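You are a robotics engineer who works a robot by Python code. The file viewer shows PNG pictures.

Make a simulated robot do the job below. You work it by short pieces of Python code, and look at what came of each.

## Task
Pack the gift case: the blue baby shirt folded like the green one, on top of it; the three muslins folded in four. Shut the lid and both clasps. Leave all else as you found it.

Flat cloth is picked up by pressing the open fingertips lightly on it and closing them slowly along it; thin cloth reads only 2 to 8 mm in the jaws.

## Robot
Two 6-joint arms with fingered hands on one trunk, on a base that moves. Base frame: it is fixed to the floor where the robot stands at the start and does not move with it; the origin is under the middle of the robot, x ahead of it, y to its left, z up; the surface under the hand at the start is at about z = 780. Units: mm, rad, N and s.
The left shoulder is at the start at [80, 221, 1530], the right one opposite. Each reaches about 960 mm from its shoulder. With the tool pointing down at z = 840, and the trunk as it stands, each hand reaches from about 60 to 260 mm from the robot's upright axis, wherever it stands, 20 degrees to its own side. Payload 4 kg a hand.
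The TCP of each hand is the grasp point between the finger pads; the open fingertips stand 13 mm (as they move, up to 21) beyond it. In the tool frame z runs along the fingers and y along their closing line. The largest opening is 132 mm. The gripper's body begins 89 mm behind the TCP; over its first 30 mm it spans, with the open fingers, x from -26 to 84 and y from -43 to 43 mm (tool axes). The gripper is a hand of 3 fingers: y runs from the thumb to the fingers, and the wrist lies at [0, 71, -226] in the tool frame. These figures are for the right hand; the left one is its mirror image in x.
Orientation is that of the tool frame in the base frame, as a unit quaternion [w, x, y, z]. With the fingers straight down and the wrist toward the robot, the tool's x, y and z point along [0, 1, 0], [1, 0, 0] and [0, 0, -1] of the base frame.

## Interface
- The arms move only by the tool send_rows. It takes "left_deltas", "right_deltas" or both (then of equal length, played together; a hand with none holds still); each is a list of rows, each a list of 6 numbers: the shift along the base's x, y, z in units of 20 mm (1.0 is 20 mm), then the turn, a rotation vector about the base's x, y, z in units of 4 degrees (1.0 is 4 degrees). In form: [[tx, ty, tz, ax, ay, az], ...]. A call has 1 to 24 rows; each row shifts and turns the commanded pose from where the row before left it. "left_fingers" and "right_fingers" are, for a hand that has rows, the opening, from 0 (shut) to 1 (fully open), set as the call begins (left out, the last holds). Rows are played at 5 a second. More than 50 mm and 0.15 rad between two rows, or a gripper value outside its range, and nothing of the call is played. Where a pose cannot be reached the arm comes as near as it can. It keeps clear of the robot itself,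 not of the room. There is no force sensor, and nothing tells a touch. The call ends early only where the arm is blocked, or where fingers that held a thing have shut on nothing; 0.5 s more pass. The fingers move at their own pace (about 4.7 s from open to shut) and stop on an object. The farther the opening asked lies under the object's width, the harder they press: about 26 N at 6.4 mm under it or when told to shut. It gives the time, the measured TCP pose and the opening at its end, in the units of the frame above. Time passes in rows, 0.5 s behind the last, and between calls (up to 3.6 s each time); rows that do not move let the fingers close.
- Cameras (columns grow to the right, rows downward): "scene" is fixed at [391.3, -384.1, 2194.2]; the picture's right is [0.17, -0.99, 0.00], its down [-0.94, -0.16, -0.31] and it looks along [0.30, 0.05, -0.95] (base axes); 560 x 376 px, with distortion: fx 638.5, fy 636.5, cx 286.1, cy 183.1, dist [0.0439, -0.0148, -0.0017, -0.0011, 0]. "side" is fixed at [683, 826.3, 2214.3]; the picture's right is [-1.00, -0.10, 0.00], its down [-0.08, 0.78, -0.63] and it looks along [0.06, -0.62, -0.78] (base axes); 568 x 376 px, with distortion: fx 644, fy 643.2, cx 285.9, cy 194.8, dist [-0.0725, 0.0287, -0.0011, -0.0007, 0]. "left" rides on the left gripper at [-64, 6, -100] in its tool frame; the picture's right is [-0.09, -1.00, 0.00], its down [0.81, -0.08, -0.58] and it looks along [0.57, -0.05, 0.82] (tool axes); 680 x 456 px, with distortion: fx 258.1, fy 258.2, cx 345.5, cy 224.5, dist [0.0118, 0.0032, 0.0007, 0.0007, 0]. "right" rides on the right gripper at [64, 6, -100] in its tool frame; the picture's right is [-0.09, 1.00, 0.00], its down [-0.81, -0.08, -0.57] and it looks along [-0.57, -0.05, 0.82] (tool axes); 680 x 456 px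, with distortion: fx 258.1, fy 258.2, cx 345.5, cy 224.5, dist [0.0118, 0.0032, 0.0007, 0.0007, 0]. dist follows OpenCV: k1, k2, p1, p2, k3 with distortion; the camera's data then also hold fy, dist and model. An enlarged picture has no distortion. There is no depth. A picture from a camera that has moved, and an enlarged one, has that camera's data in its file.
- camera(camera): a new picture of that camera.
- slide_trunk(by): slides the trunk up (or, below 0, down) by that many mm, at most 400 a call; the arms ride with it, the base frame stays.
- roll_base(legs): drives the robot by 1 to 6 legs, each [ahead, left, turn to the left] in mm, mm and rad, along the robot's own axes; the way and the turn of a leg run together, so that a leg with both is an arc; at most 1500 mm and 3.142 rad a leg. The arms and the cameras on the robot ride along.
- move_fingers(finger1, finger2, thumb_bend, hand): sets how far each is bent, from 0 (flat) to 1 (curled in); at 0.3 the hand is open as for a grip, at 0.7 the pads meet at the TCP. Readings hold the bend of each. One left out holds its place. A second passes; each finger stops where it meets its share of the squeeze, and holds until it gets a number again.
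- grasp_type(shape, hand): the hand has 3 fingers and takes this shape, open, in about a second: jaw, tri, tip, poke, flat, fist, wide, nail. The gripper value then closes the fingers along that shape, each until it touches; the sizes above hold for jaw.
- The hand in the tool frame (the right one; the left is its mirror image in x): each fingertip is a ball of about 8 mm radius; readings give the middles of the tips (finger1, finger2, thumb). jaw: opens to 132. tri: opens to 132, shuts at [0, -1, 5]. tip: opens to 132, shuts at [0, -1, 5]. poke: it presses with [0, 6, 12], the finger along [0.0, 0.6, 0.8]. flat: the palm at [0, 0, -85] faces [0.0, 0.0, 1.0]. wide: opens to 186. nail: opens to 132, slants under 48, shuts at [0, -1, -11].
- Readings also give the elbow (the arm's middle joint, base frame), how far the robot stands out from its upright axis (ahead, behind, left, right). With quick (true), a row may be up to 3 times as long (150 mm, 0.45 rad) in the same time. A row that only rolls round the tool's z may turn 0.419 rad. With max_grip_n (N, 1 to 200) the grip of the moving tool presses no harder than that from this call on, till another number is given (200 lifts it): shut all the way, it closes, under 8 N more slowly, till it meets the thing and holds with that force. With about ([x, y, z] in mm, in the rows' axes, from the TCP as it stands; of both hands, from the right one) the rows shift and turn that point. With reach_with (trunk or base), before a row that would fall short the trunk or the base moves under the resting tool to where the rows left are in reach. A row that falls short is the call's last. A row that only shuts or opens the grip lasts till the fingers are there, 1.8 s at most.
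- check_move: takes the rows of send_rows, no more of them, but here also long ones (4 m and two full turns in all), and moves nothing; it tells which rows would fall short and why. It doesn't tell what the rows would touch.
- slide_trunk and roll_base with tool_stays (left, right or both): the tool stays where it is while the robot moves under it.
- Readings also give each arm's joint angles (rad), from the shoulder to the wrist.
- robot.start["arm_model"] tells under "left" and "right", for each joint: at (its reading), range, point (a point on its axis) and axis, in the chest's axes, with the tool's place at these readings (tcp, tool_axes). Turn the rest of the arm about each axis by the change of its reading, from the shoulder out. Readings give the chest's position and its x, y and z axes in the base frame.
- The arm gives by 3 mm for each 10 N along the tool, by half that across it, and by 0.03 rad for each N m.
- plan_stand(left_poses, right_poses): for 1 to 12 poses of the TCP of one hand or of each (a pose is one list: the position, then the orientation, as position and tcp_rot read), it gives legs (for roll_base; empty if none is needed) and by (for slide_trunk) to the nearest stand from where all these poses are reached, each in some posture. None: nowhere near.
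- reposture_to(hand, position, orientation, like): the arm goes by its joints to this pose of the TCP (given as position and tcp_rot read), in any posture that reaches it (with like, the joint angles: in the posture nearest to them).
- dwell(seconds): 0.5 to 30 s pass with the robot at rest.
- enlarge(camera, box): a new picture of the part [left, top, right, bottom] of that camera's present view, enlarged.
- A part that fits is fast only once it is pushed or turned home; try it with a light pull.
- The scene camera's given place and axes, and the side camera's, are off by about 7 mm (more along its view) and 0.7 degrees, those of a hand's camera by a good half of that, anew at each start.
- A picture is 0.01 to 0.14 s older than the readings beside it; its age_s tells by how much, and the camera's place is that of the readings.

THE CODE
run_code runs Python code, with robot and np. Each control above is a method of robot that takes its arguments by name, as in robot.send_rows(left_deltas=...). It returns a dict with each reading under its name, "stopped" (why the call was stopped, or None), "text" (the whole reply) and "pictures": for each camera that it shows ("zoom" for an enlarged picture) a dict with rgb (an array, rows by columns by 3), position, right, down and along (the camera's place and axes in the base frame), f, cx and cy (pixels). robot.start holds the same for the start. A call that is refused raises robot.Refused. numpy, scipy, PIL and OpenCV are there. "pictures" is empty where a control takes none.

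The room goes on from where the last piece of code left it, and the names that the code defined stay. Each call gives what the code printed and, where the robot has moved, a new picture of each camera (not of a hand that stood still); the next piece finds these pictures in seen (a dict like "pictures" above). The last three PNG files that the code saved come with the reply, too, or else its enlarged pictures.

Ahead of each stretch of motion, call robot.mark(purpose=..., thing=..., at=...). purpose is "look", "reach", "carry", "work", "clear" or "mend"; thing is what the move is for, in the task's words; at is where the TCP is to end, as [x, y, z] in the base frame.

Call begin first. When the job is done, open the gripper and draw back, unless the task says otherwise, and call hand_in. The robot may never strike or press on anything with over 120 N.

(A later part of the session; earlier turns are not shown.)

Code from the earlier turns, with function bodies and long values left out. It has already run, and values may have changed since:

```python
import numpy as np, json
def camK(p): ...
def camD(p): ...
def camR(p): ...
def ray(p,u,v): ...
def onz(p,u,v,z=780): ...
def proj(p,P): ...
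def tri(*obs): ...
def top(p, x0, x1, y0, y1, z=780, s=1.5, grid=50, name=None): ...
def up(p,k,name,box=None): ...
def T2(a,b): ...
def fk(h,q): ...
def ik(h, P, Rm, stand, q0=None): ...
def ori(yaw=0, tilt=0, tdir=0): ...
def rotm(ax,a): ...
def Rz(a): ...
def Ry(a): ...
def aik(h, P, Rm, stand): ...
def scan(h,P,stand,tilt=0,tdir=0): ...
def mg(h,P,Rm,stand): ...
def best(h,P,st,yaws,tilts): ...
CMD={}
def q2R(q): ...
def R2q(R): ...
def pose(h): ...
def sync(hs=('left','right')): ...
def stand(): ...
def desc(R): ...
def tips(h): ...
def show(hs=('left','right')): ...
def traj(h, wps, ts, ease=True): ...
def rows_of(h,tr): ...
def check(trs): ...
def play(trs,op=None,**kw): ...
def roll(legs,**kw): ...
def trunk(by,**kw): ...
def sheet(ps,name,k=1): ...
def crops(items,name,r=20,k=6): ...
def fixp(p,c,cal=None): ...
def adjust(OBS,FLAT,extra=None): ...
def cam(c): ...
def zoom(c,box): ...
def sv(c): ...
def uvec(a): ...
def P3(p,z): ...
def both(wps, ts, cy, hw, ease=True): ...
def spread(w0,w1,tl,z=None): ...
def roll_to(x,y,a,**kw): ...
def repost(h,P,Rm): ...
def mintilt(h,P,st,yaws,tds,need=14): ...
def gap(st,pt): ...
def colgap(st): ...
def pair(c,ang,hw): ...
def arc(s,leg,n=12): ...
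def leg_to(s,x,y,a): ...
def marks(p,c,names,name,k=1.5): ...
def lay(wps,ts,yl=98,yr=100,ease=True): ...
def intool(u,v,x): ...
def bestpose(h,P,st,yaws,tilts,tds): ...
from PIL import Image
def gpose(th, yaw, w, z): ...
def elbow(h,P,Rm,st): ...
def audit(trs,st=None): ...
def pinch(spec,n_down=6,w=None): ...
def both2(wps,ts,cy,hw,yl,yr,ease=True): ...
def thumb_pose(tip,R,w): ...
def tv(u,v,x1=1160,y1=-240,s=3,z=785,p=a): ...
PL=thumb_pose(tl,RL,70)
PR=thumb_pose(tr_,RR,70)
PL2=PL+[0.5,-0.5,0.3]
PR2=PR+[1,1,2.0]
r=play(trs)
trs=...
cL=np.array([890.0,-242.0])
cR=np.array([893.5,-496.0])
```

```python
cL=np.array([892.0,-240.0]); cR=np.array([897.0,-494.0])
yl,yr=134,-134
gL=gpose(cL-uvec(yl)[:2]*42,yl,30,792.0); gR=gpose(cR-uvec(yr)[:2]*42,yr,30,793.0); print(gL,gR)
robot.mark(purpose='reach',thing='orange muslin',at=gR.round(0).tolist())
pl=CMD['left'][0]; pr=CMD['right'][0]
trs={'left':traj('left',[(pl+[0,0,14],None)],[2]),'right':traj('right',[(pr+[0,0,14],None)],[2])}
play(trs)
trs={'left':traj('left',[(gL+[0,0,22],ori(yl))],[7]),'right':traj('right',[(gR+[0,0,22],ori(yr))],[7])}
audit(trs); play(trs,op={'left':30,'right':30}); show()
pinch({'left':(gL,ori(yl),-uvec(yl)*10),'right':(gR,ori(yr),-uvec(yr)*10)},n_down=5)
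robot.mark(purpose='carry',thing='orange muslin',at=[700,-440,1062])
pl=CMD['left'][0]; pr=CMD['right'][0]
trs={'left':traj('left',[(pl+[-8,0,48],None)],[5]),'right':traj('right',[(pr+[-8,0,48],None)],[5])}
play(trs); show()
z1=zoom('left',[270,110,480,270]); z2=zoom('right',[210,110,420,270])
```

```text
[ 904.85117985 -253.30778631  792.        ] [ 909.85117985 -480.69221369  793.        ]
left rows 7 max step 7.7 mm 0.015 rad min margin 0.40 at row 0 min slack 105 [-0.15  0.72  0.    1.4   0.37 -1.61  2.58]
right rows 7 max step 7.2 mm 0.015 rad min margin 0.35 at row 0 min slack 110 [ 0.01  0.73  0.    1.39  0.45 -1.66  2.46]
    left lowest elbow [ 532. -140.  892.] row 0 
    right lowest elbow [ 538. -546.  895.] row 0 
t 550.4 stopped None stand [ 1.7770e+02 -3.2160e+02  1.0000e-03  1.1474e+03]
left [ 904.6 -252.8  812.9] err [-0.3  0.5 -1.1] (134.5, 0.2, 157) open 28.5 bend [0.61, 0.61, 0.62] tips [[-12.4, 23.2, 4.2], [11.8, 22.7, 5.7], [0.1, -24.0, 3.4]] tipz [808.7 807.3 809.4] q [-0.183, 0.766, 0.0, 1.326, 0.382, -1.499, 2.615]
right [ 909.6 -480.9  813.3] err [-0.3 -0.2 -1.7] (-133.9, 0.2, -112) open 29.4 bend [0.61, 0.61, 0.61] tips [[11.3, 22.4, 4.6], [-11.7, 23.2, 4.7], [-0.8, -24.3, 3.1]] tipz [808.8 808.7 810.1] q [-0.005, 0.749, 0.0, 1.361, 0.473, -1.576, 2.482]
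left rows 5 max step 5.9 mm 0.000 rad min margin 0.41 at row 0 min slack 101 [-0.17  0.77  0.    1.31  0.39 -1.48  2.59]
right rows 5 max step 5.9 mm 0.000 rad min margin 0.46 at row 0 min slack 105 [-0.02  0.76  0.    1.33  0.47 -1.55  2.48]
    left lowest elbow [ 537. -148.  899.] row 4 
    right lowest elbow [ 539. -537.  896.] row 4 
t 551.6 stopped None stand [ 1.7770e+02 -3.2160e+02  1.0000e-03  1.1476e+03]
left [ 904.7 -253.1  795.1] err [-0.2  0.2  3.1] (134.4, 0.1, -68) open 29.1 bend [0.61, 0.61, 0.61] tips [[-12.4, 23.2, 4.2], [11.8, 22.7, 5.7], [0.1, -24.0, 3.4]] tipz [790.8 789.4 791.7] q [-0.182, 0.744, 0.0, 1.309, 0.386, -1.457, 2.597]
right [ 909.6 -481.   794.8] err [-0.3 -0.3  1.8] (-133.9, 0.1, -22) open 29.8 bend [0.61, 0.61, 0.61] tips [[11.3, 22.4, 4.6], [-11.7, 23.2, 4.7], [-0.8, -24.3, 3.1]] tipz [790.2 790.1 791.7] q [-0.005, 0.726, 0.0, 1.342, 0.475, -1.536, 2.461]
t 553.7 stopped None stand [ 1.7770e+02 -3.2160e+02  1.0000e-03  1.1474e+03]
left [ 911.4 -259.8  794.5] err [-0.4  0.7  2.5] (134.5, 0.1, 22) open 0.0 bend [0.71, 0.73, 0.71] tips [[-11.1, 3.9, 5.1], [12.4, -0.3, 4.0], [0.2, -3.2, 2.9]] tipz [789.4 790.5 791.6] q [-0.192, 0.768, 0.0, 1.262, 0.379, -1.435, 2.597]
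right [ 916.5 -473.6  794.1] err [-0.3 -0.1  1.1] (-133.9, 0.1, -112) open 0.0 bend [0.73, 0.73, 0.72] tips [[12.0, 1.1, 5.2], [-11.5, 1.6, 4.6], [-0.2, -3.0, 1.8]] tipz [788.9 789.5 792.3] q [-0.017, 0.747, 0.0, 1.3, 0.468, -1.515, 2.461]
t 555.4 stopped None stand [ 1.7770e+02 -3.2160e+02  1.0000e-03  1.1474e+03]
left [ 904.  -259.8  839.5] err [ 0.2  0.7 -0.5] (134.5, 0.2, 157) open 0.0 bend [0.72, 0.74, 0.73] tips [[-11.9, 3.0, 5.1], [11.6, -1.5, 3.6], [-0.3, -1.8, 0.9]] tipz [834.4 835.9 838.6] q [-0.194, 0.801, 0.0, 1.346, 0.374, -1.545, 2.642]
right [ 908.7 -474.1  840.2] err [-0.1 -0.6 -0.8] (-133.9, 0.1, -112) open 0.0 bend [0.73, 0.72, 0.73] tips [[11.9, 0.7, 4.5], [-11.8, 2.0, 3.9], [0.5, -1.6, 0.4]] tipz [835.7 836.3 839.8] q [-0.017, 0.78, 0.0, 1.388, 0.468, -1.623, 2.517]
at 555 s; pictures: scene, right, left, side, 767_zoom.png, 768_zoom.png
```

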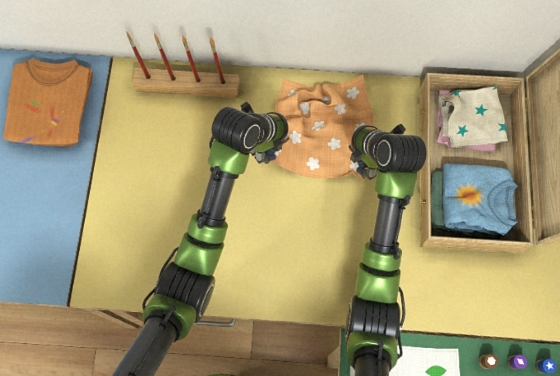

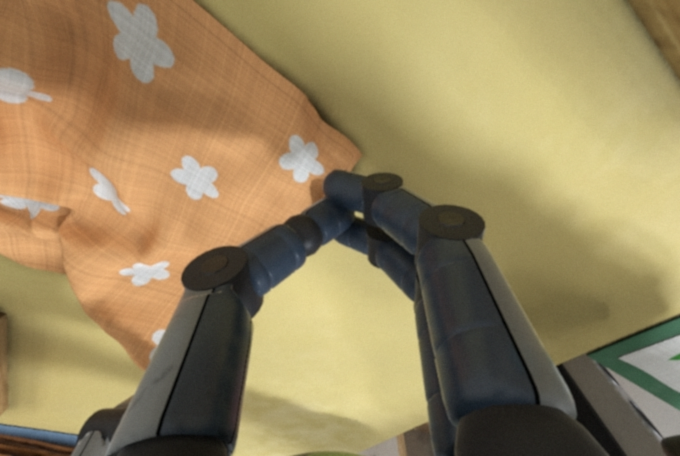

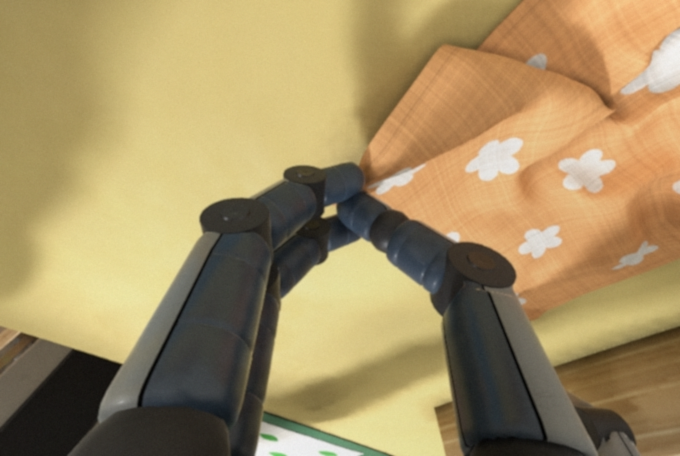

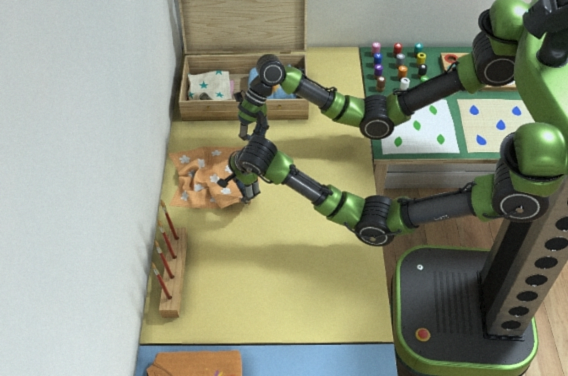

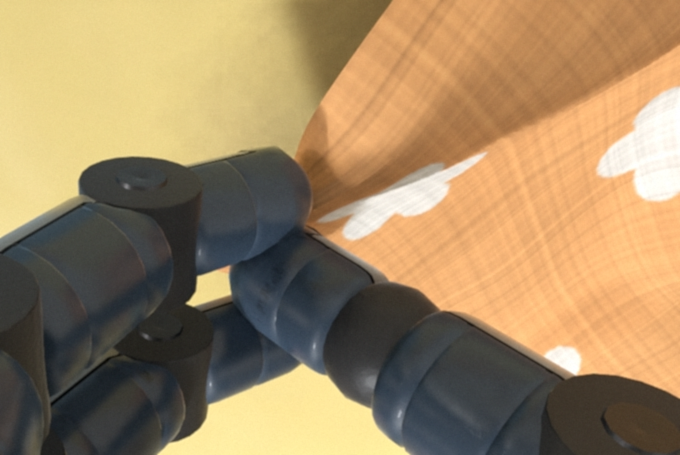

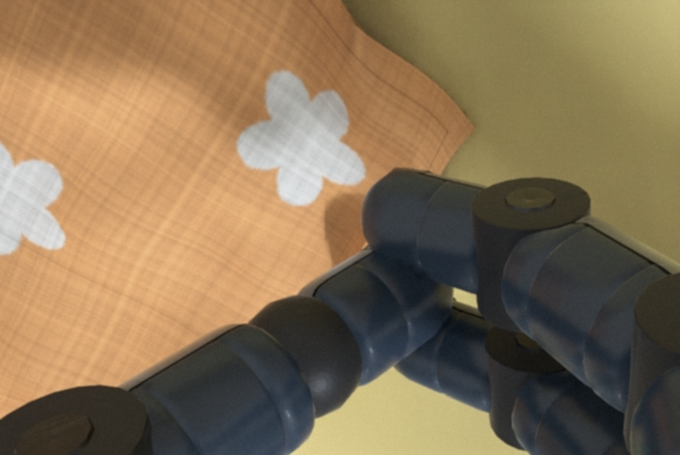

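```python
p=seen['right']
for uv in [(360,155),(320,115),(305,88),(200,0),(330,178),(301,158)]: print(uv,onz(p,*uv,781).round(1))
a=zoom('scene',[250,70,390,190]); top(a,860,1160,-530,-200,z=782,s=2.4,grid=25,name='ta.png')
b=zoom('side',[160,125,280,225]); top(b,860,1160,-530,-200,z=782,s=2.4,grid=25,name='tb.png')
```

```text
(360, 155) [ 906.7 -485.7  781. ]
(320, 115) [ 940.2 -488.1  781. ]
(305, 88) [ 954.8 -493.7  781. ]
(200, 0) [1012.1 -491.1  781. ]
(330, 178) [ 911.1 -461.2  781. ]
(301, 158) [ 933.7 -459.9  781. ]
at 555 s; pictures: ta.png, tb.png
```

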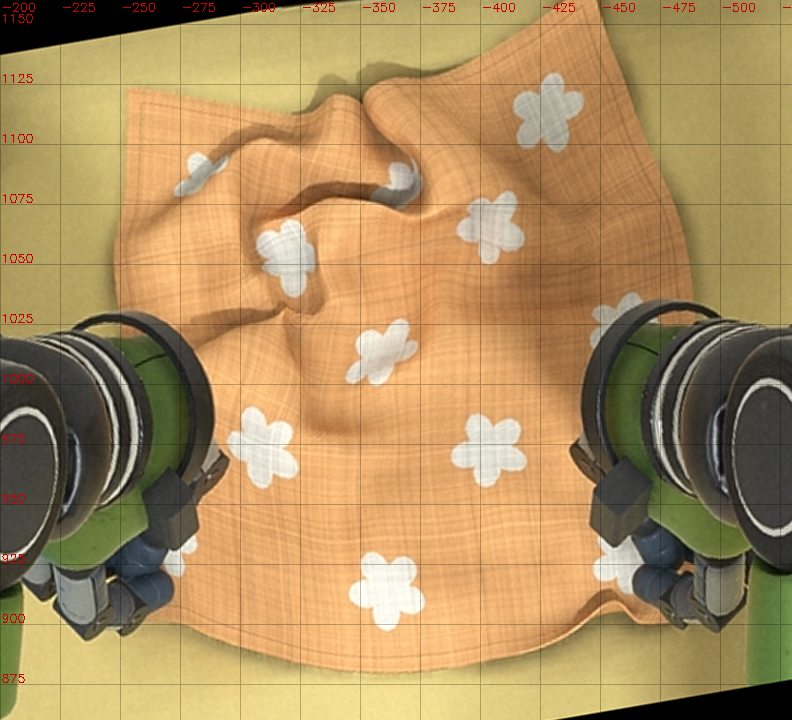

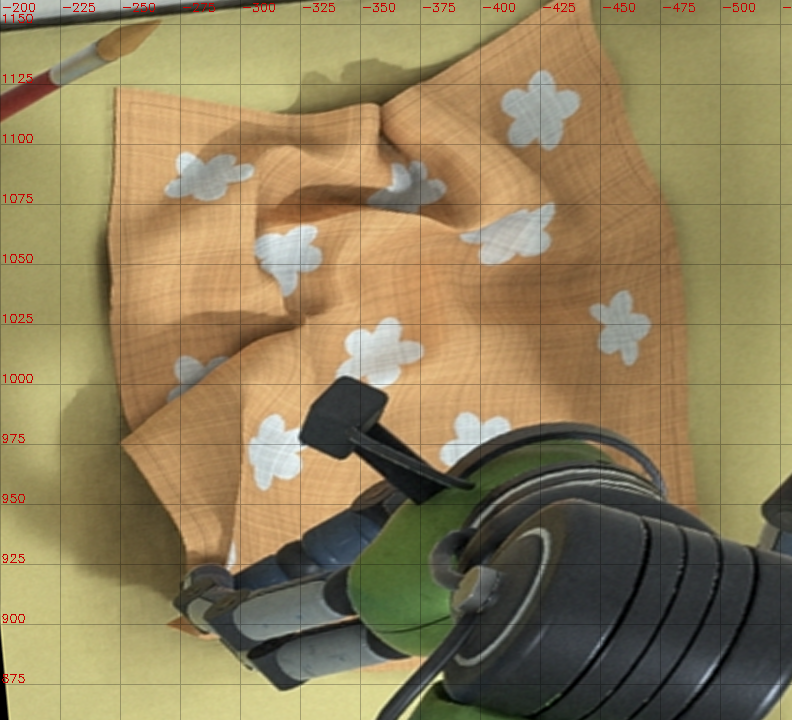

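```python
cR=np.array([903.0,-486.5]); yr=-135
gR=gpose(cR-uvec(yr)[:2]*60,yr,26,793.3); print(gR); R=ori(yr,1.5,yr)
robot.mark(purpose='mend',thing='orange muslin',at=gR.round(0).tolist())
trs={'right':traj('right',[(gR+[0,0,24],R)],[5])}
audit(trs); play(trs,op={'right':26}); show(['right'])
pinch({'right':(gR,R,np.zeros(3))},n_down=5)
robot.mark(purpose='carry',thing='orange muslin',at=[700,-440,1062])
trs={'right':traj('right',[((908,-468,841),ori(yr))],[5])}
play(trs); show()
z2=zoom('right',[210,110,420,270]); z1=zoom('side',[200,110,300,200])
```

```text
[ 930.22361108 -459.27638892  793.3       ]
right rows 5 max step 8.7 mm 0.008 rad min margin 0.42 at row 0 min slack 86 [-0.03  0.79  0.    1.34  0.46 -1.59  2.51]
    right lowest elbow [ 554. -532.  913.] row 0 
t 557.1 stopped None stand [ 1.7770e+02 -3.2160e+02  1.0000e-03  1.1474e+03]
right [ 930.2 -459.4  815.7] err [-0.  -0.1 -1.6] (-134.6, 1.8, -139) open 25.9 bend [0.62, 0.62, 0.62] tips [[12.4, 21.2, 5.1], [-12.2, 21.0, 6.0], [-0.2, -22.0, 4.0]] tipz [811.2 810.4 811. ] q [-0.047, 0.826, 0.0, 1.229, 0.431, -1.529, 2.503]
right rows 5 max step 6.2 mm 0.000 rad min margin 0.50 at row 0 min slack 82 [-0.06  0.83  0.    1.2   0.43 -1.49  2.5 ]
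    right lowest elbow [ 557. -524.  918.] row 4 
t 558.5 stopped None stand [ 1.7770e+02 -3.2160e+02  1.0000e-03  1.1475e+03]
right [ 930.5 -459.3  795. ] err [ 0.3 -0.   1.7] (-134.7, 1.6, -137) open 26.2 bend [0.62, 0.62, 0.62] tips [[12.4, 21.2, 5.1], [-12.5, 21.4, 4.9], [-0.2, -22.0, 4.0]] tipz [790.5 790.7 790.4] q [-0.047, 0.803, 0.0, 1.204, 0.433, -1.485, 2.482]
t 561.7 stopped None stand [ 1.7770e+02 -3.2160e+02  1.0000e-03  1.1474e+03]
right [ 930.7 -459.1  795. ] err [0.5 0.2 1.7] (-134.6, 1.6, -133) open 0.0 bend [0.71, 0.71, 0.7] tips [[11.1, 3.7, 4.8], [-11.6, 5.1, 5.3], [-0.6, -7.0, 4.1]] tipz [790.3 789.8 790.7] q [-0.047, 0.803, 0.0, 1.204, 0.433, -1.484, 2.482]
t 563.3 stopped None stand [ 1.7770e+02 -3.2160e+02  1.0000e-03  1.1474e+03]
left [ 904.  -259.8  839.4] err [ 0.2  0.7 -0.6] (134.4, 0.2, 157) open 0.0 bend [0.72, 0.74, 0.73] tips [[-11.9, 2.9, 6.1], [11.6, -1.5, 3.6], [-0.3, -1.8, 0.9]] tipz [833.3 835.8 838.5] q [-0.194, 0.801, 0.0, 1.346, 0.375, -1.543, 2.642]
right [ 908.  -468.4  839.6] err [ 0.  -0.4 -1.4] (-134.6, 0.3, -112) open 0.0 bend [0.71, 0.71, 0.7] tips [[11.1, 3.7, 4.8], [-11.6, 5.1, 5.3], [-0.6, -7.0, 4.1]] tipz [834.8 834.3 835.5] q [-0.028, 0.778, 0.0, 1.391, 0.454, -1.618, 2.534]
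at 563 s; pictures: scene, right, side, 776_zoom.png, 777_zoom.png
```

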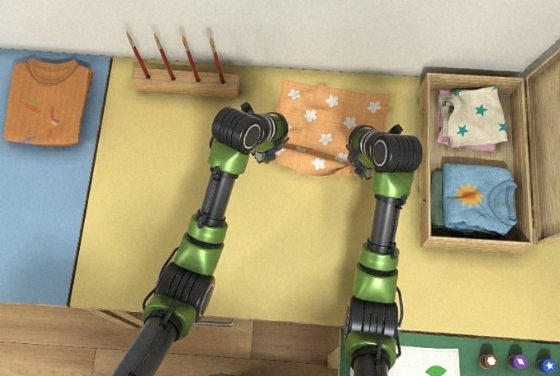

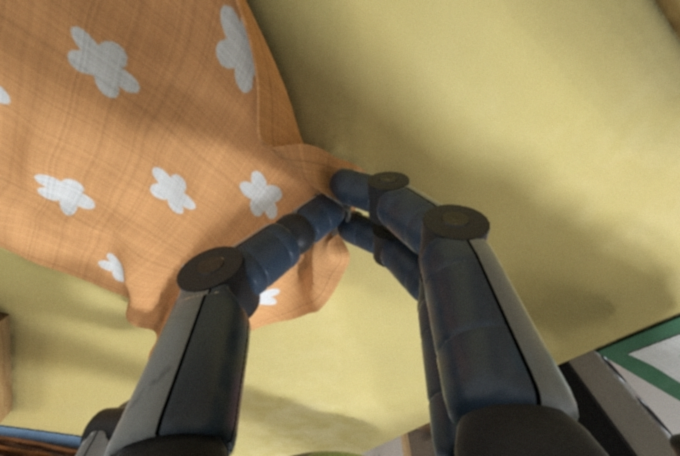

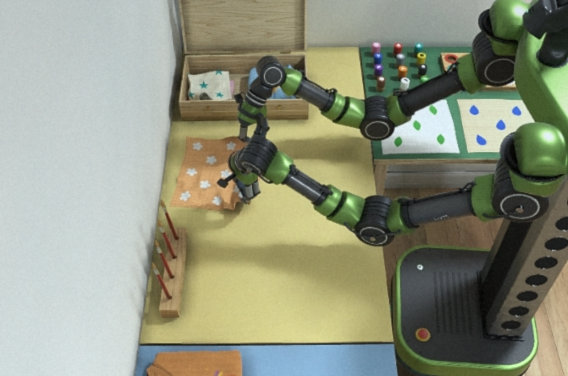

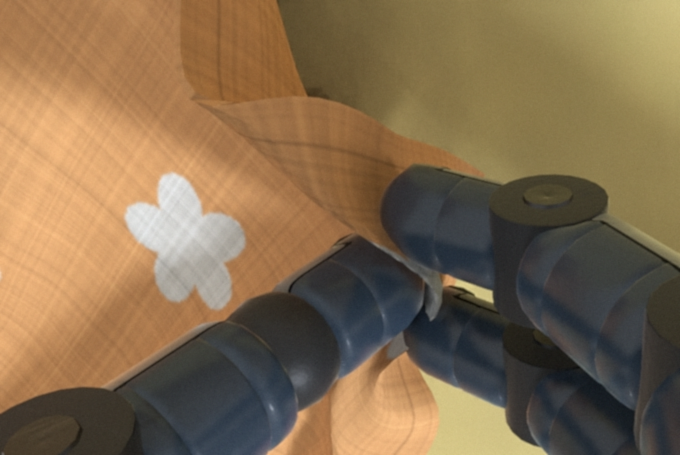

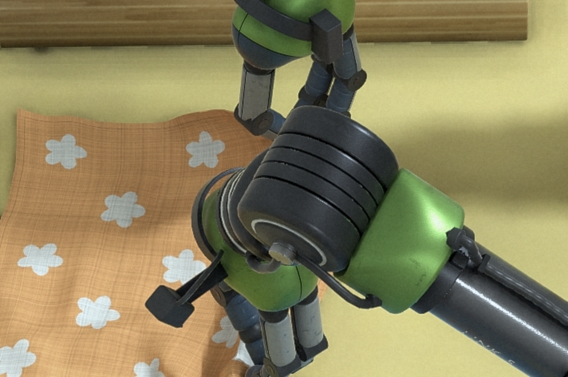

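```python
robot.mark(purpose='carry',thing='orange muslin',at=[700,-443,1060])
r=trunk(135); show()
cy=-330
trs={'left':traj('left',[((850,-240,1035),ori(134,6)),((770,-224,1062),ori(133,13)),((700,-217,1064),ori(132,18))],[6,11,17]),
     'right':traj('right',[((852,-460,1031),ori(-134,6)),((770,-449,1055),ori(-134,13)),((700,-443,1057),ori(-135,18))],[6,11,17])}
audit(trs); c=check(trs)
if 'every row is in reach' in c['text']:
    play(trs); robot.dwell(seconds=1.0); show()
    z1=zoom('side',[220,60,460,220]); z2=zoom('scene',[180,130,400,280])
```

```text
t 565.7 stopped None stand [ 1.777e+02 -3.216e+02  1.000e-03  1.281e+03]
left [ 904.2 -259.7  973.3] err [0. 0. 0.] (134.4, 0.2, 157) open 0.0 bend [0.72, 0.74, 0.73] tips [[-11.9, 3.5, 4.5], [11.6, -1.5, 3.6], [-0.3, -1.8, 0.9]] tipz [968.8 969.7 972.4] q [-0.194, 0.799, 0.0, 1.349, 0.375, -1.546, 2.642]
right [ 908.  -468.   973.9] err [0. 0. 0.] (-134.6, 0.3, -112) open 0.0 bend [0.71, 0.71, 0.7] tips [[11.1, 3.7, 4.8], [-11.6, 5.1, 5.3], [-0.6, -7.0, 4.1]] tipz [969.1 968.6 969.8] q [-0.03, 0.778, 0.0, 1.395, 0.454, -1.62, 2.536]
left rows 17 max step 20.2 mm 0.026 rad min margin 0.11 at row 16 min slack 115 [-0.2   0.41  0.    2.39  0.37 -1.9   2.7 ]
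right rows 17 max step 20.3 mm 0.026 rad min margin 0.13 at row 15 min slack 121 [-0.14  0.39  0.    2.39  0.38 -1.87  2.71]
    left lowest elbow [ 440. -136.  953.] row 16 
    right lowest elbow [ 432. -516.  948.] row 16 
every row is in reach
left fingertips at the last pose, as now bent (base frame): [[708.0, -207.0, 1062.0], [693.0, -226.0, 1058.0], [701.0, -219.0, 1064.0]]
right fingertips at the last pose, as now bent (base frame): [[707.0, -454.0, 1054.0], [690.0, -438.0, 1049.0], [706.0, -438.0, 1055.0]]
t 569.7 stopped None stand [ 1.777e+02 -3.216e+02  1.000e-03  1.281e+03]
left [ 699.1 -218.  1065.3] err [-0.9 -1.   1.3] (131.9, 18.2, -2) open 0.0 bend [0.72, 0.74, 0.73] tips [[-11.9, 3.2, 5.6], [11.6, -1.5, 3.6], [-0.3, -1.8, 0.9]] tipz [1062.  1059.6 1064.9] q [-0.209, 0.414, 0.0, 2.409, 0.374, -1.902, 2.714]
right [ 699.7 -441.9 1058.6] err [-0.3  1.1  1.6] (-135.0, 18.2, 2) open 0.0 bend [0.72, 0.71, 0.7] tips [[11.1, 3.7, 4.8], [-11.6, 5.1, 5.3], [-0.6, -7.0, 4.1]] tipz [1055.6 1049.9 1056.2] q [-0.131, 0.379, 0.0, 2.433, 0.394, -1.888, 2.721]
at 571 s; pictures: scene, right, left, side, 783_zoom.png, 784_zoom.png
```

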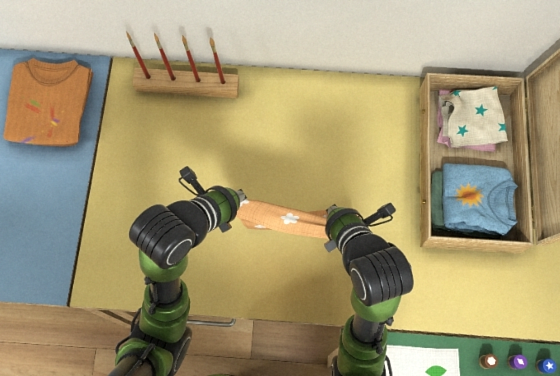

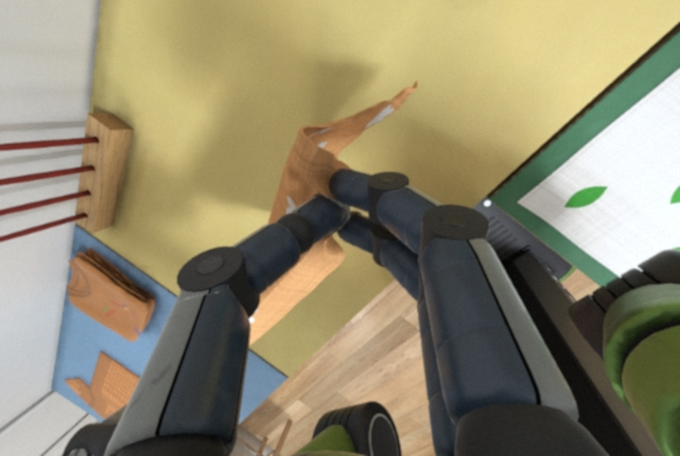

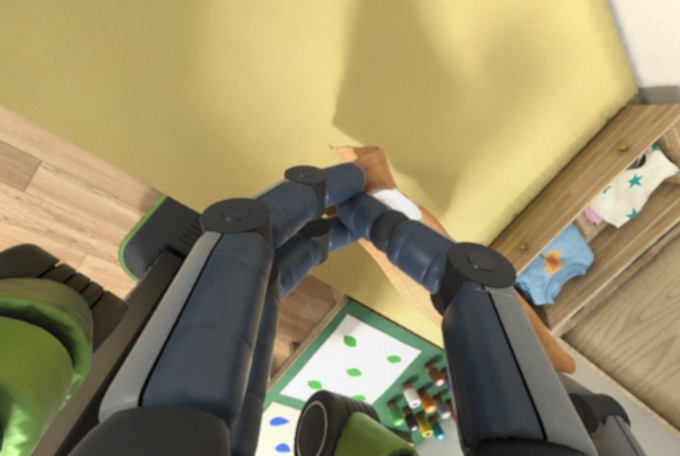

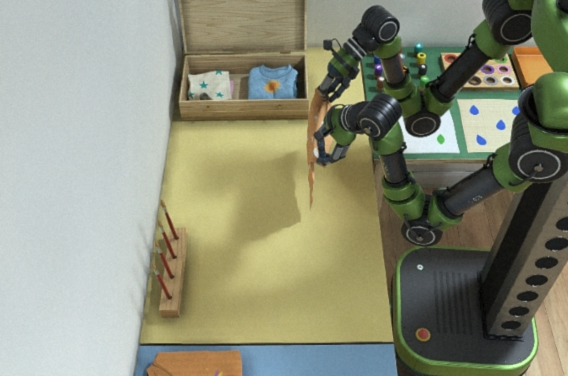

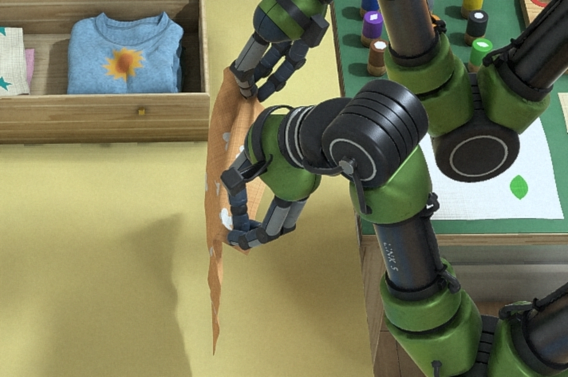

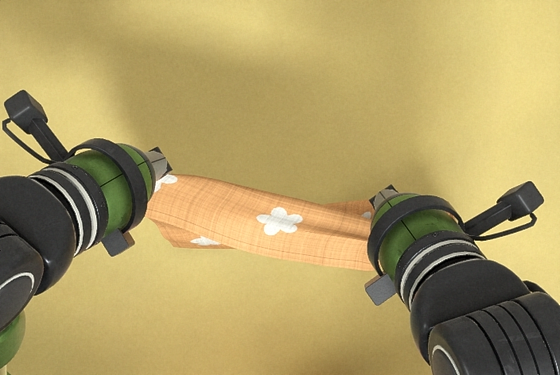

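```python
l=cam('left'); r=cam('right'); b=cam('side')
print('left corner',tri((z1,214,355),(l,331,147)))
for z in (790,800,810,820): print(z,onz(z1,214,355,z).round(0),onz(r,416,82,z).round(0), onz(z2,175,246,z).round(0))
z3=zoom('left',[290,110,440,230]); z4=zoom('right',[270,60,440,200])
```

```text
left corner (array([ 725.3, -248.1,  803.9]), [1.2, 1.2])
790 [ 724. -259.  790.] [ 732. -515.  790.] [ 732. -241.  790.]
800 [ 724. -251.  800.] [ 731. -515.  800.] [ 729. -242.  800.]
810 [ 724. -243.  810.] [ 730. -514.  810.] [ 727. -243.  810.]
820 [ 724. -236.  820.] [ 729. -514.  820.] [ 724. -244.  820.]
at 571 s; pictures: 789_zoom.png, 790_zoom.png
```

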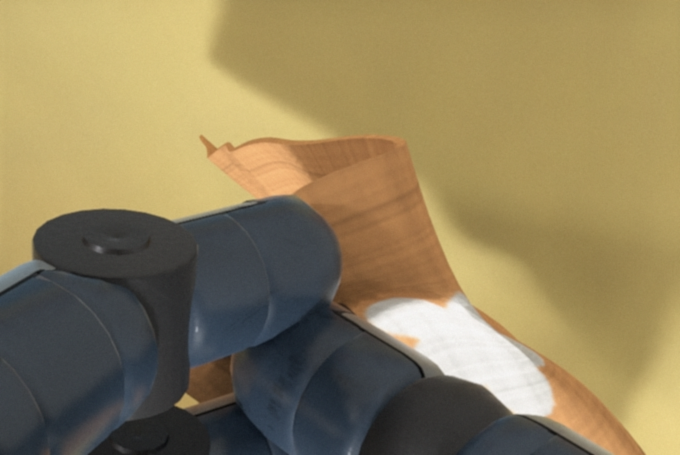

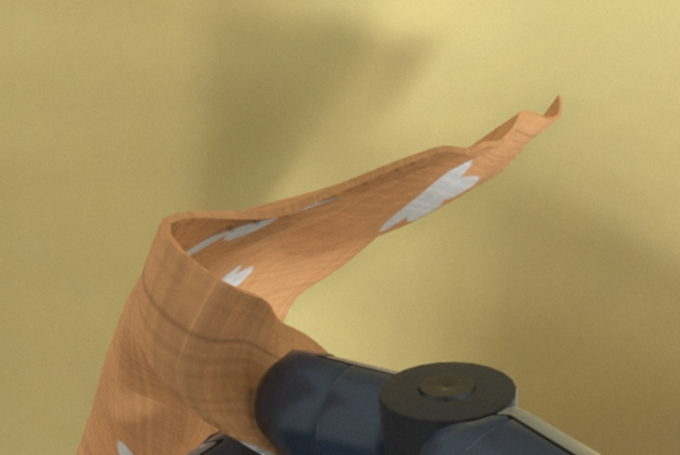

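```python
print('L shadow',onz(z3,210,62,780).round(0),'R shadow',onz(z4,440,35,780).round(0))
for z in (800,820,840,860): print(z,onz(z4,560,96,z).round(0))
print('side shadow',onz(b,301,221,780).round(0),onz(b,296,180,780).round(0))
a=zoom('scene',[200,110,400,260]); 
Image.fromarray(np.clip((a['rgb'].astype(float)-60)*1.7,0,255).astype(np.uint8)).save('a.png')
z5=zoom('side',[280,70,370,220]); Image.fromarray(z5['rgb']).save('z5.png')
z6=zoom('left',[340,130,600,400]); Image.fromarray(z6['rgb']).save('z6.png')
```

```text
L shadow [ 748. -233.  780.] R shadow [ 770. -501.  780.]
800 [ 719. -514.  800.]
820 [ 718. -513.  820.]
840 [ 718. -512.  840.]
860 [ 717. -511.  860.]
side shadow [ 749. -229.  780.] [ 775. -375.  780.]
at 571 s; pictures: a.png, z5.png, z6.png
```

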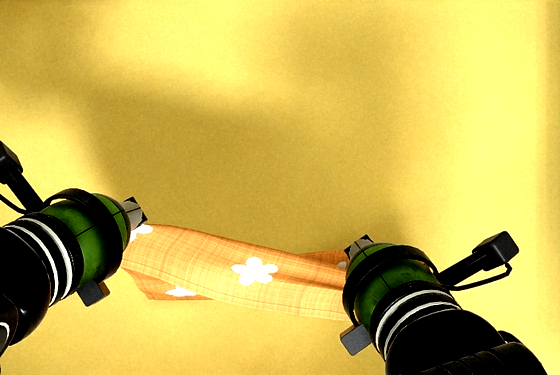

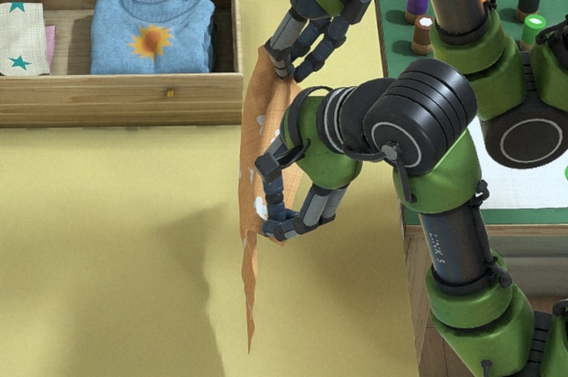

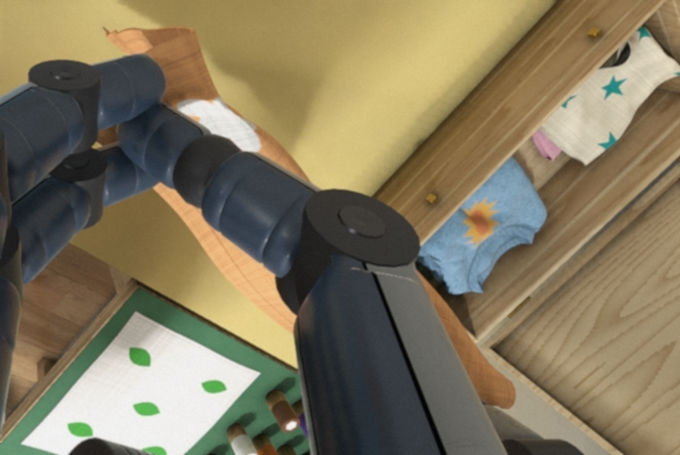

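```python
robot.mark(purpose='work',thing='orange muslin',at=[855,-440,880])
trs={'left':traj('left',[((704,-214,1055),ori(132,17))],[7]),'right':traj('right',[((704,-437,1016),ori(-135,16))],[7])}
audit(trs); play(trs); robot.dwell(seconds=1.0); show()
z3=zoom('left',[270,100,450,240]); z4=zoom('right',[250,50,440,220]); z5=zoom('side',[270,100,360,230])
```

```text
left rows 7 max step 1.7 mm 0.003 rad min margin 0.11 at row 0 min slack 380 [-0.19  0.41  0.    2.39  0.37 -1.9   2.7 ]
right rows 7 max step 6.9 mm 0.006 rad min margin 0.14 at row 0 min slack 376 [-0.15  0.37  0.    2.41  0.38 -1.87  2.71]
    left lowest elbow [ 437. -133.  951.] row 6 
    right lowest elbow [ 404. -518.  934.] row 6 
t 573.1 stopped None stand [ 1.777e+02 -3.216e+02  1.000e-03  1.281e+03]
left [ 702.8 -215.6 1055.9] err [-1.2 -1.6  0.9] (131.3, 17.0, -2) open 0.0 bend [0.72, 0.74, 0.73] tips [[-11.9, 3.2, 5.6], [11.6, -1.5, 3.6], [-0.3, -1.8, 0.9]] tipz [1052.4 1050.3 1055.5] q [-0.195, 0.403, 0.0, 2.382, 0.391, -1.892, 2.705]
right [ 703.2 -435.8 1018. ] err [-0.8  1.2  2. ] (-135.3, 16.2, 2) open 0.0 bend [0.71, 0.71, 0.7] tips [[11.1, 3.7, 4.8], [-11.6, 5.1, 5.3], [-0.6, -7.0, 4.1]] tipz [1014.7 1009.7 1015.4] q [-0.147, 0.291, 0.0, 2.384, 0.372, -1.789, 2.693]
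at 574 s; pictures: scene, right, left, side, 796_zoom.png, 797_zoom.png, 798_zoom.png
```

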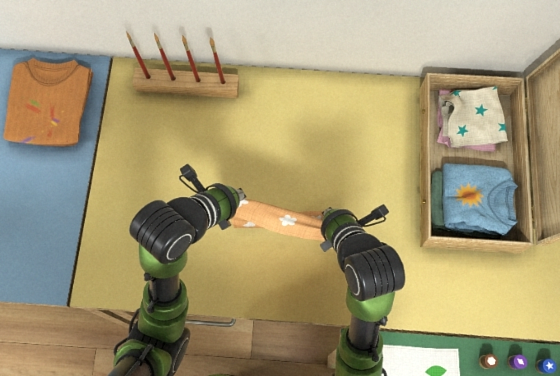

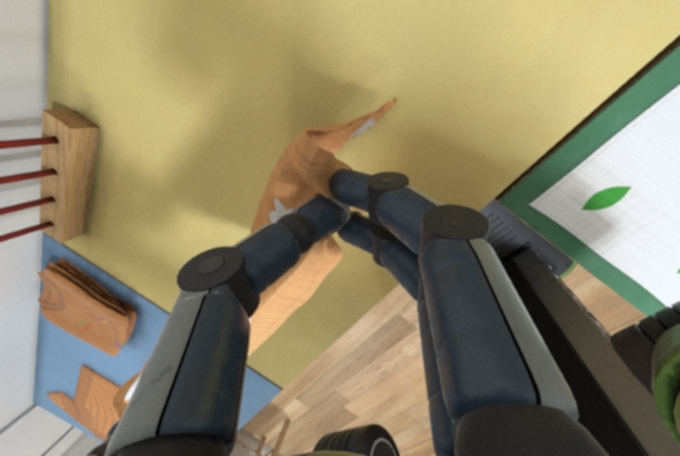

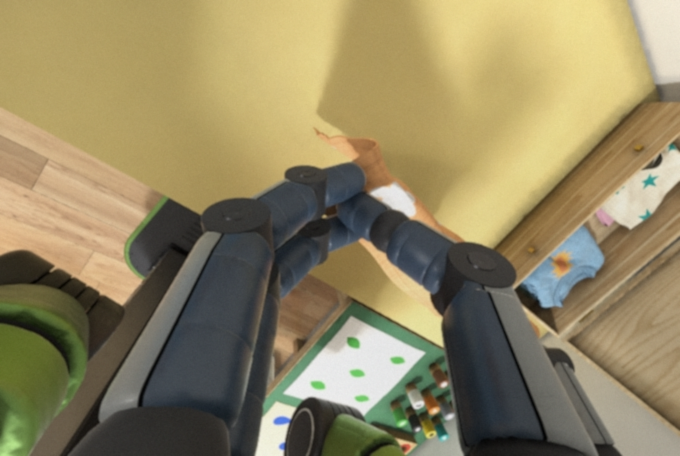

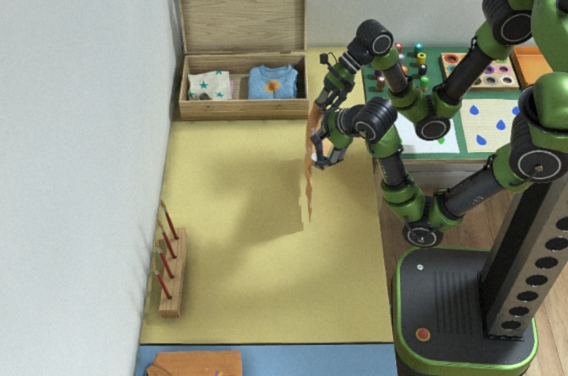

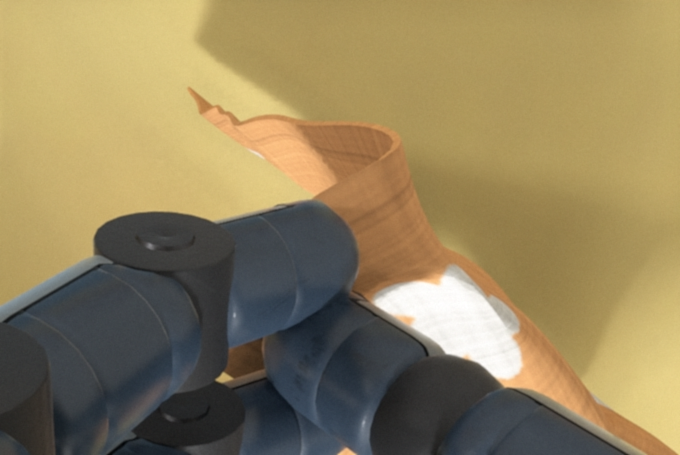

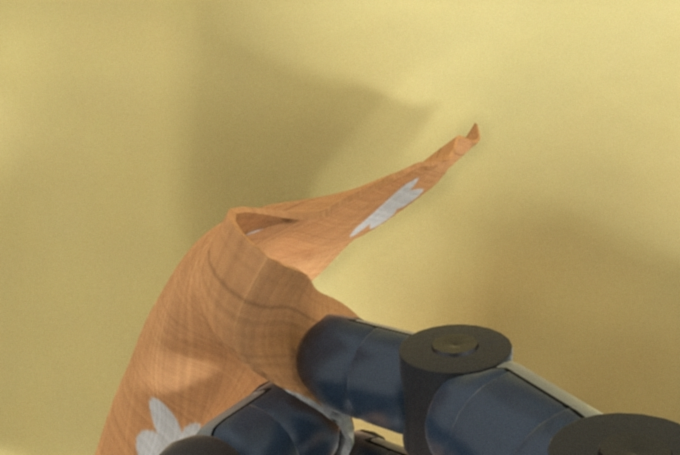

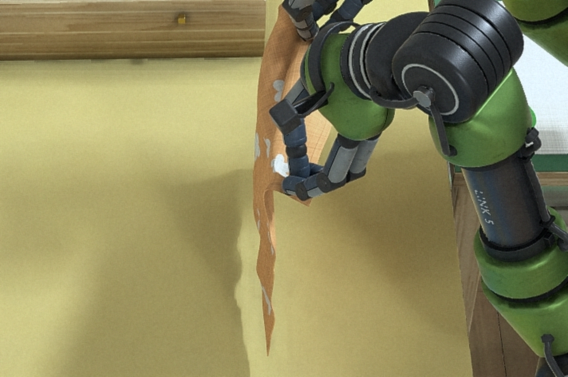

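```python
print('L',tri((z5,268,355),(z3,190,88)),'shadow',onz(z3,197,42,780).round(0),'R',onz(z4,475,124,800).round(0),'shadow',onz(z4,440,106,780).round(0))
wl=[(716,1042,14),(746,1014,10),(784,993,5),(860,920,0)]
ts=[2,5,8,15]
trs={'left':traj('left',[((x,-216,z),ori(132,t)) for x,z,t in wl],ts),
     'right':traj('right',[((x,-435,z-33),ori(-135,t)) for x,z,t in wl],ts)}
audit(trs); c=check(trs)
```

```text
L (array([ 725.5, -210.6,  800.7]), [1.1, 1.1]) shadow [ 743. -203.  780.] R [ 731. -483.  800.] shadow [ 748. -478.  780.]
left rows 15 max step 16.8 mm 0.031 rad min margin 0.13 at row 0 min slack 147 [-0.18  0.4   0.    2.35  0.39 -1.88  2.7 ]
right rows 15 max step 16.8 mm 0.031 rad min margin 0.22 at row 0 min slack 142 [-0.16  0.3   0.    2.34  0.36 -1.78  2.69]
    left lowest elbow [ 439. -133.  952.] row 0 
    right lowest elbow [ 406. -518.  935.] row 0 
every row is in reach
left fingertips at the last pose, as now bent (base frame): [[866.0, -206.0, 915.0], [851.0, -225.0, 917.0], [861.0, -218.0, 920.0]]
right fingertips at the last pose, as now bent (base frame): [[866.0, -446.0, 883.0], [848.0, -430.0, 883.0], [865.0, -430.0, 884.0]]
at 574 s; pictures: scene, side
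```

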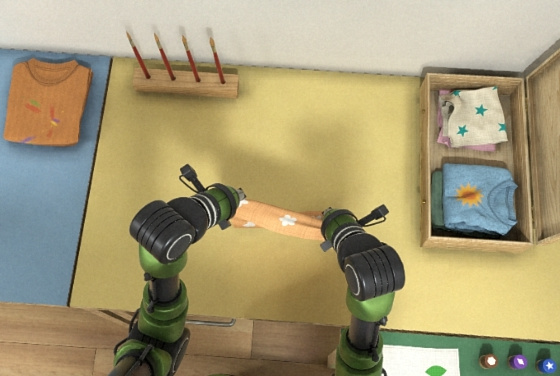

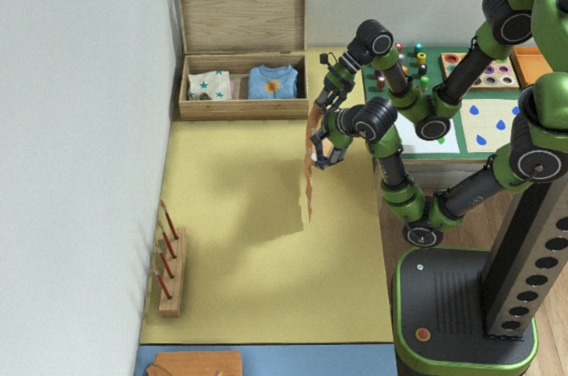

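```python
wl=[(718,1043,14),(750,1014,10),(788,992,5),(866,916,0)]
trs={'left':traj('left',[((x,-216,z),ori(132,t)) for x,z,t in wl],ts),
     'right':traj('right',[((x,-434,z-37),ori(-135,t)) for x,z,t in wl],ts)}
play(trs); show()
a=zoom('scene',[200,120,390,270]); top(a,660,980,-530,-160,z=782,s=2,name='ta.png'); Image.fromarray(a['rgb']).save('a.png')
```

```text
t 577.6 stopped None stand [ 1.777e+02 -3.216e+02  1.000e-03  1.281e+03]
left [ 865.7 -216.3  916.8] err [-0.3 -0.3  0.8] (131.7, 0.4, -88) open 0.0 bend [0.72, 0.74, 0.73] tips [[-11.9, 3.2, 5.6], [11.6, -1.5, 3.6], [-0.3, -1.8, 0.9]] tipz [911.1 913.3 915.9] q [-0.124, 0.62, 0.0, 1.501, 0.447, -1.557, 2.541]
right [ 865.8 -433.6  880.8] err [-0.2  0.4  1.8] (-135.0, 0.2, 67) open 0.0 bend [0.72, 0.71, 0.7] tips [[11.1, 3.7, 4.8], [-11.6, 5.1, 5.3], [-0.2, -6.3, 3.4]] tipz [876.  875.5 877.4] q [-0.091, 0.564, 0.0, 1.487, 0.426, -1.478, 2.539]
at 578 s; pictures: scene, right, left, side, ta.png, a.png
```

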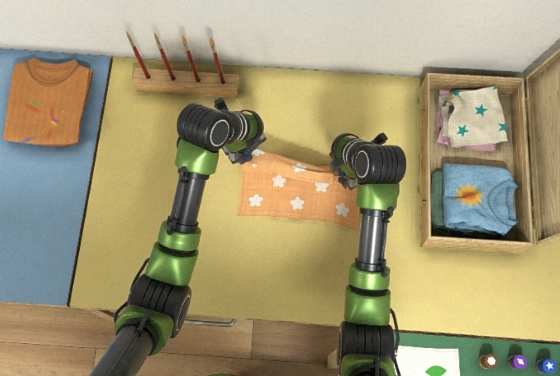

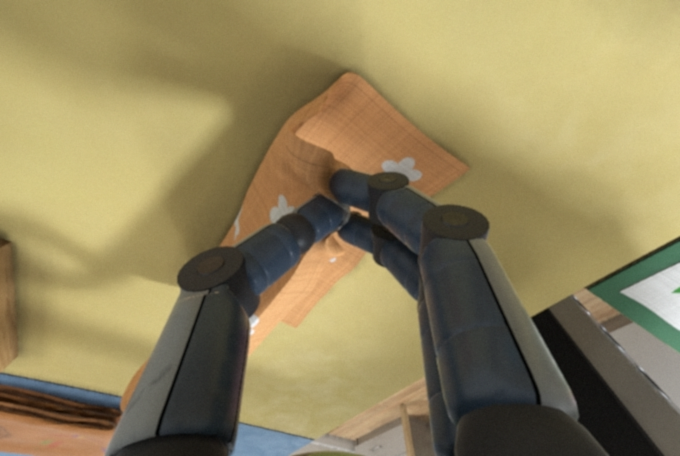

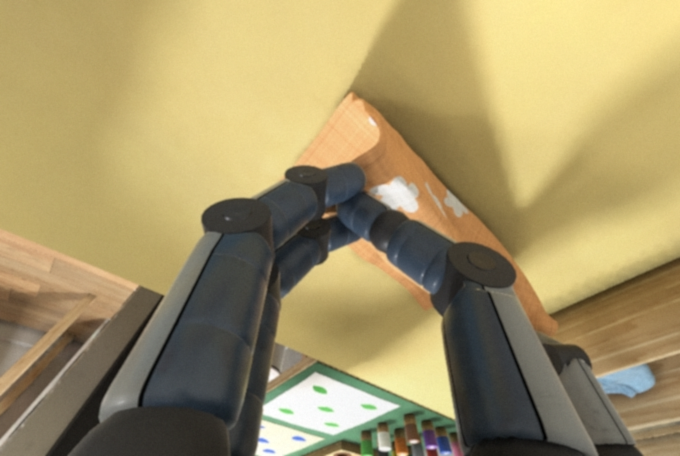

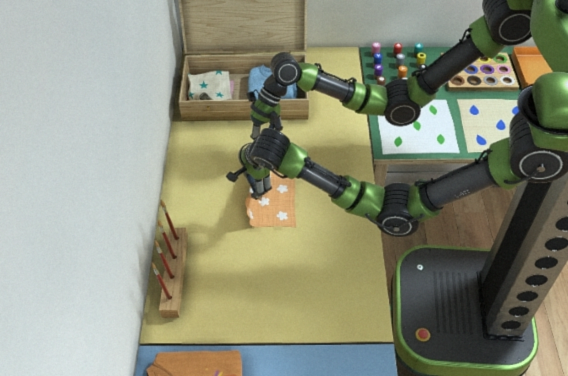

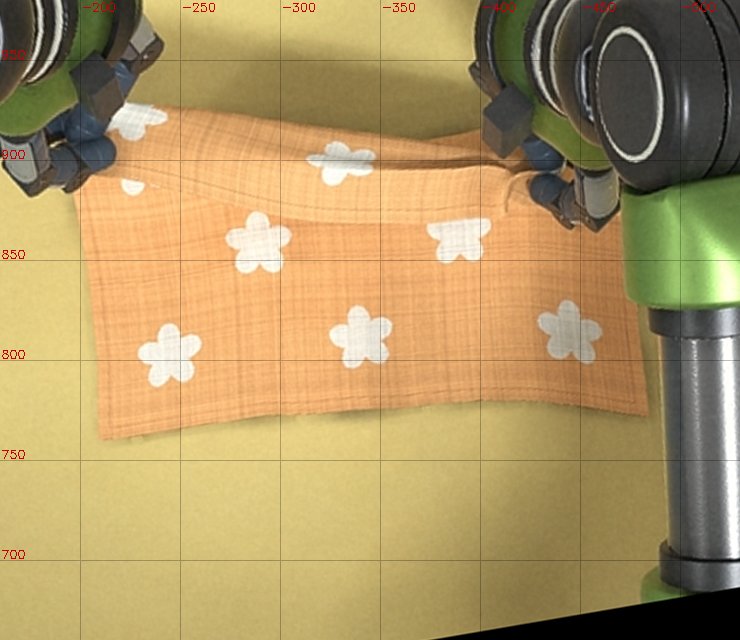

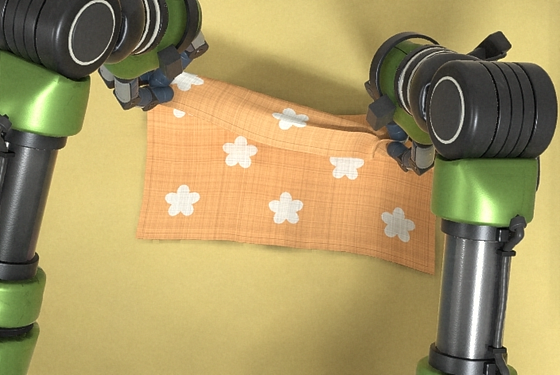

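```python
WL=[(835,-220,899),(805,-224,870),(785,-227,840),(776,-228,818)]
WR=[(846,-436,868),(828,-439,852),(814,-442,835),(806,-443,820)]
ts=[3,6,9,12]
trs={'left':traj('left',[(p,ori(134,0)) for p in WL],ts),'right':traj('right',[(p,ori(-133,0)) for p in WR],ts)}
audit(trs)
robot.mark(purpose='work',thing='orange muslin',at=[779,-228,802])
play(trs); show()
a=zoom('scene',[200,130,390,270]); top(a,700,980,-530,-160,z=788,s=2,name='ta.png')
z3=zoom('side',[230,130,340,250]); Image.fromarray(z3['rgb']).save('z3.png')
```

```text
left rows 12 max step 15.9 mm 0.013 rad min margin 0.42 at row 4 min slack 145 [-0.14  0.46  0.    1.66  0.41 -1.53  2.59]
right rows 12 max step 9.0 mm 0.013 rad min margin 0.47 at row 0 min slack 136 [-0.1   0.56  0.    1.46  0.43 -1.46  2.53]
    left lowest elbow [ 405. -124.  935.] row 11 
    right lowest elbow [ 430. -526.  946.] row 11 
t 580.6 stopped None stand [ 1.777e+02 -3.216e+02  1.000e-03  1.281e+03]
left [ 775.1 -228.2  818.7] err [-0.9 -0.2  0.7] (133.6, 0.5, -95) open 0.0 bend [0.72, 0.74, 0.73] tips [[-11.9, 3.2, 5.6], [11.6, -1.5, 3.6], [-0.3, -1.8, 0.9]] tipz [813.  815.2 817.8] q [-0.175, 0.298, 0.0, 1.714, 0.407, -1.428, 2.566]
right [ 806.1 -442.9  821.1] err [0.1 0.1 1.1] (-133.5, 0.4, 87) open 0.0 bend [0.71, 0.71, 0.7] tips [[11.1, 3.7, 4.8], [-11.6, 5.1, 5.3], [-0.2, -6.3, 3.4]] tipz [816.2 815.8 817.7] q [-0.08, 0.36, 0.0, 1.632, 0.45, -1.44, 2.484]
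at 581 s; pictures: scene, right, left, side, ta.png, z3.png
```

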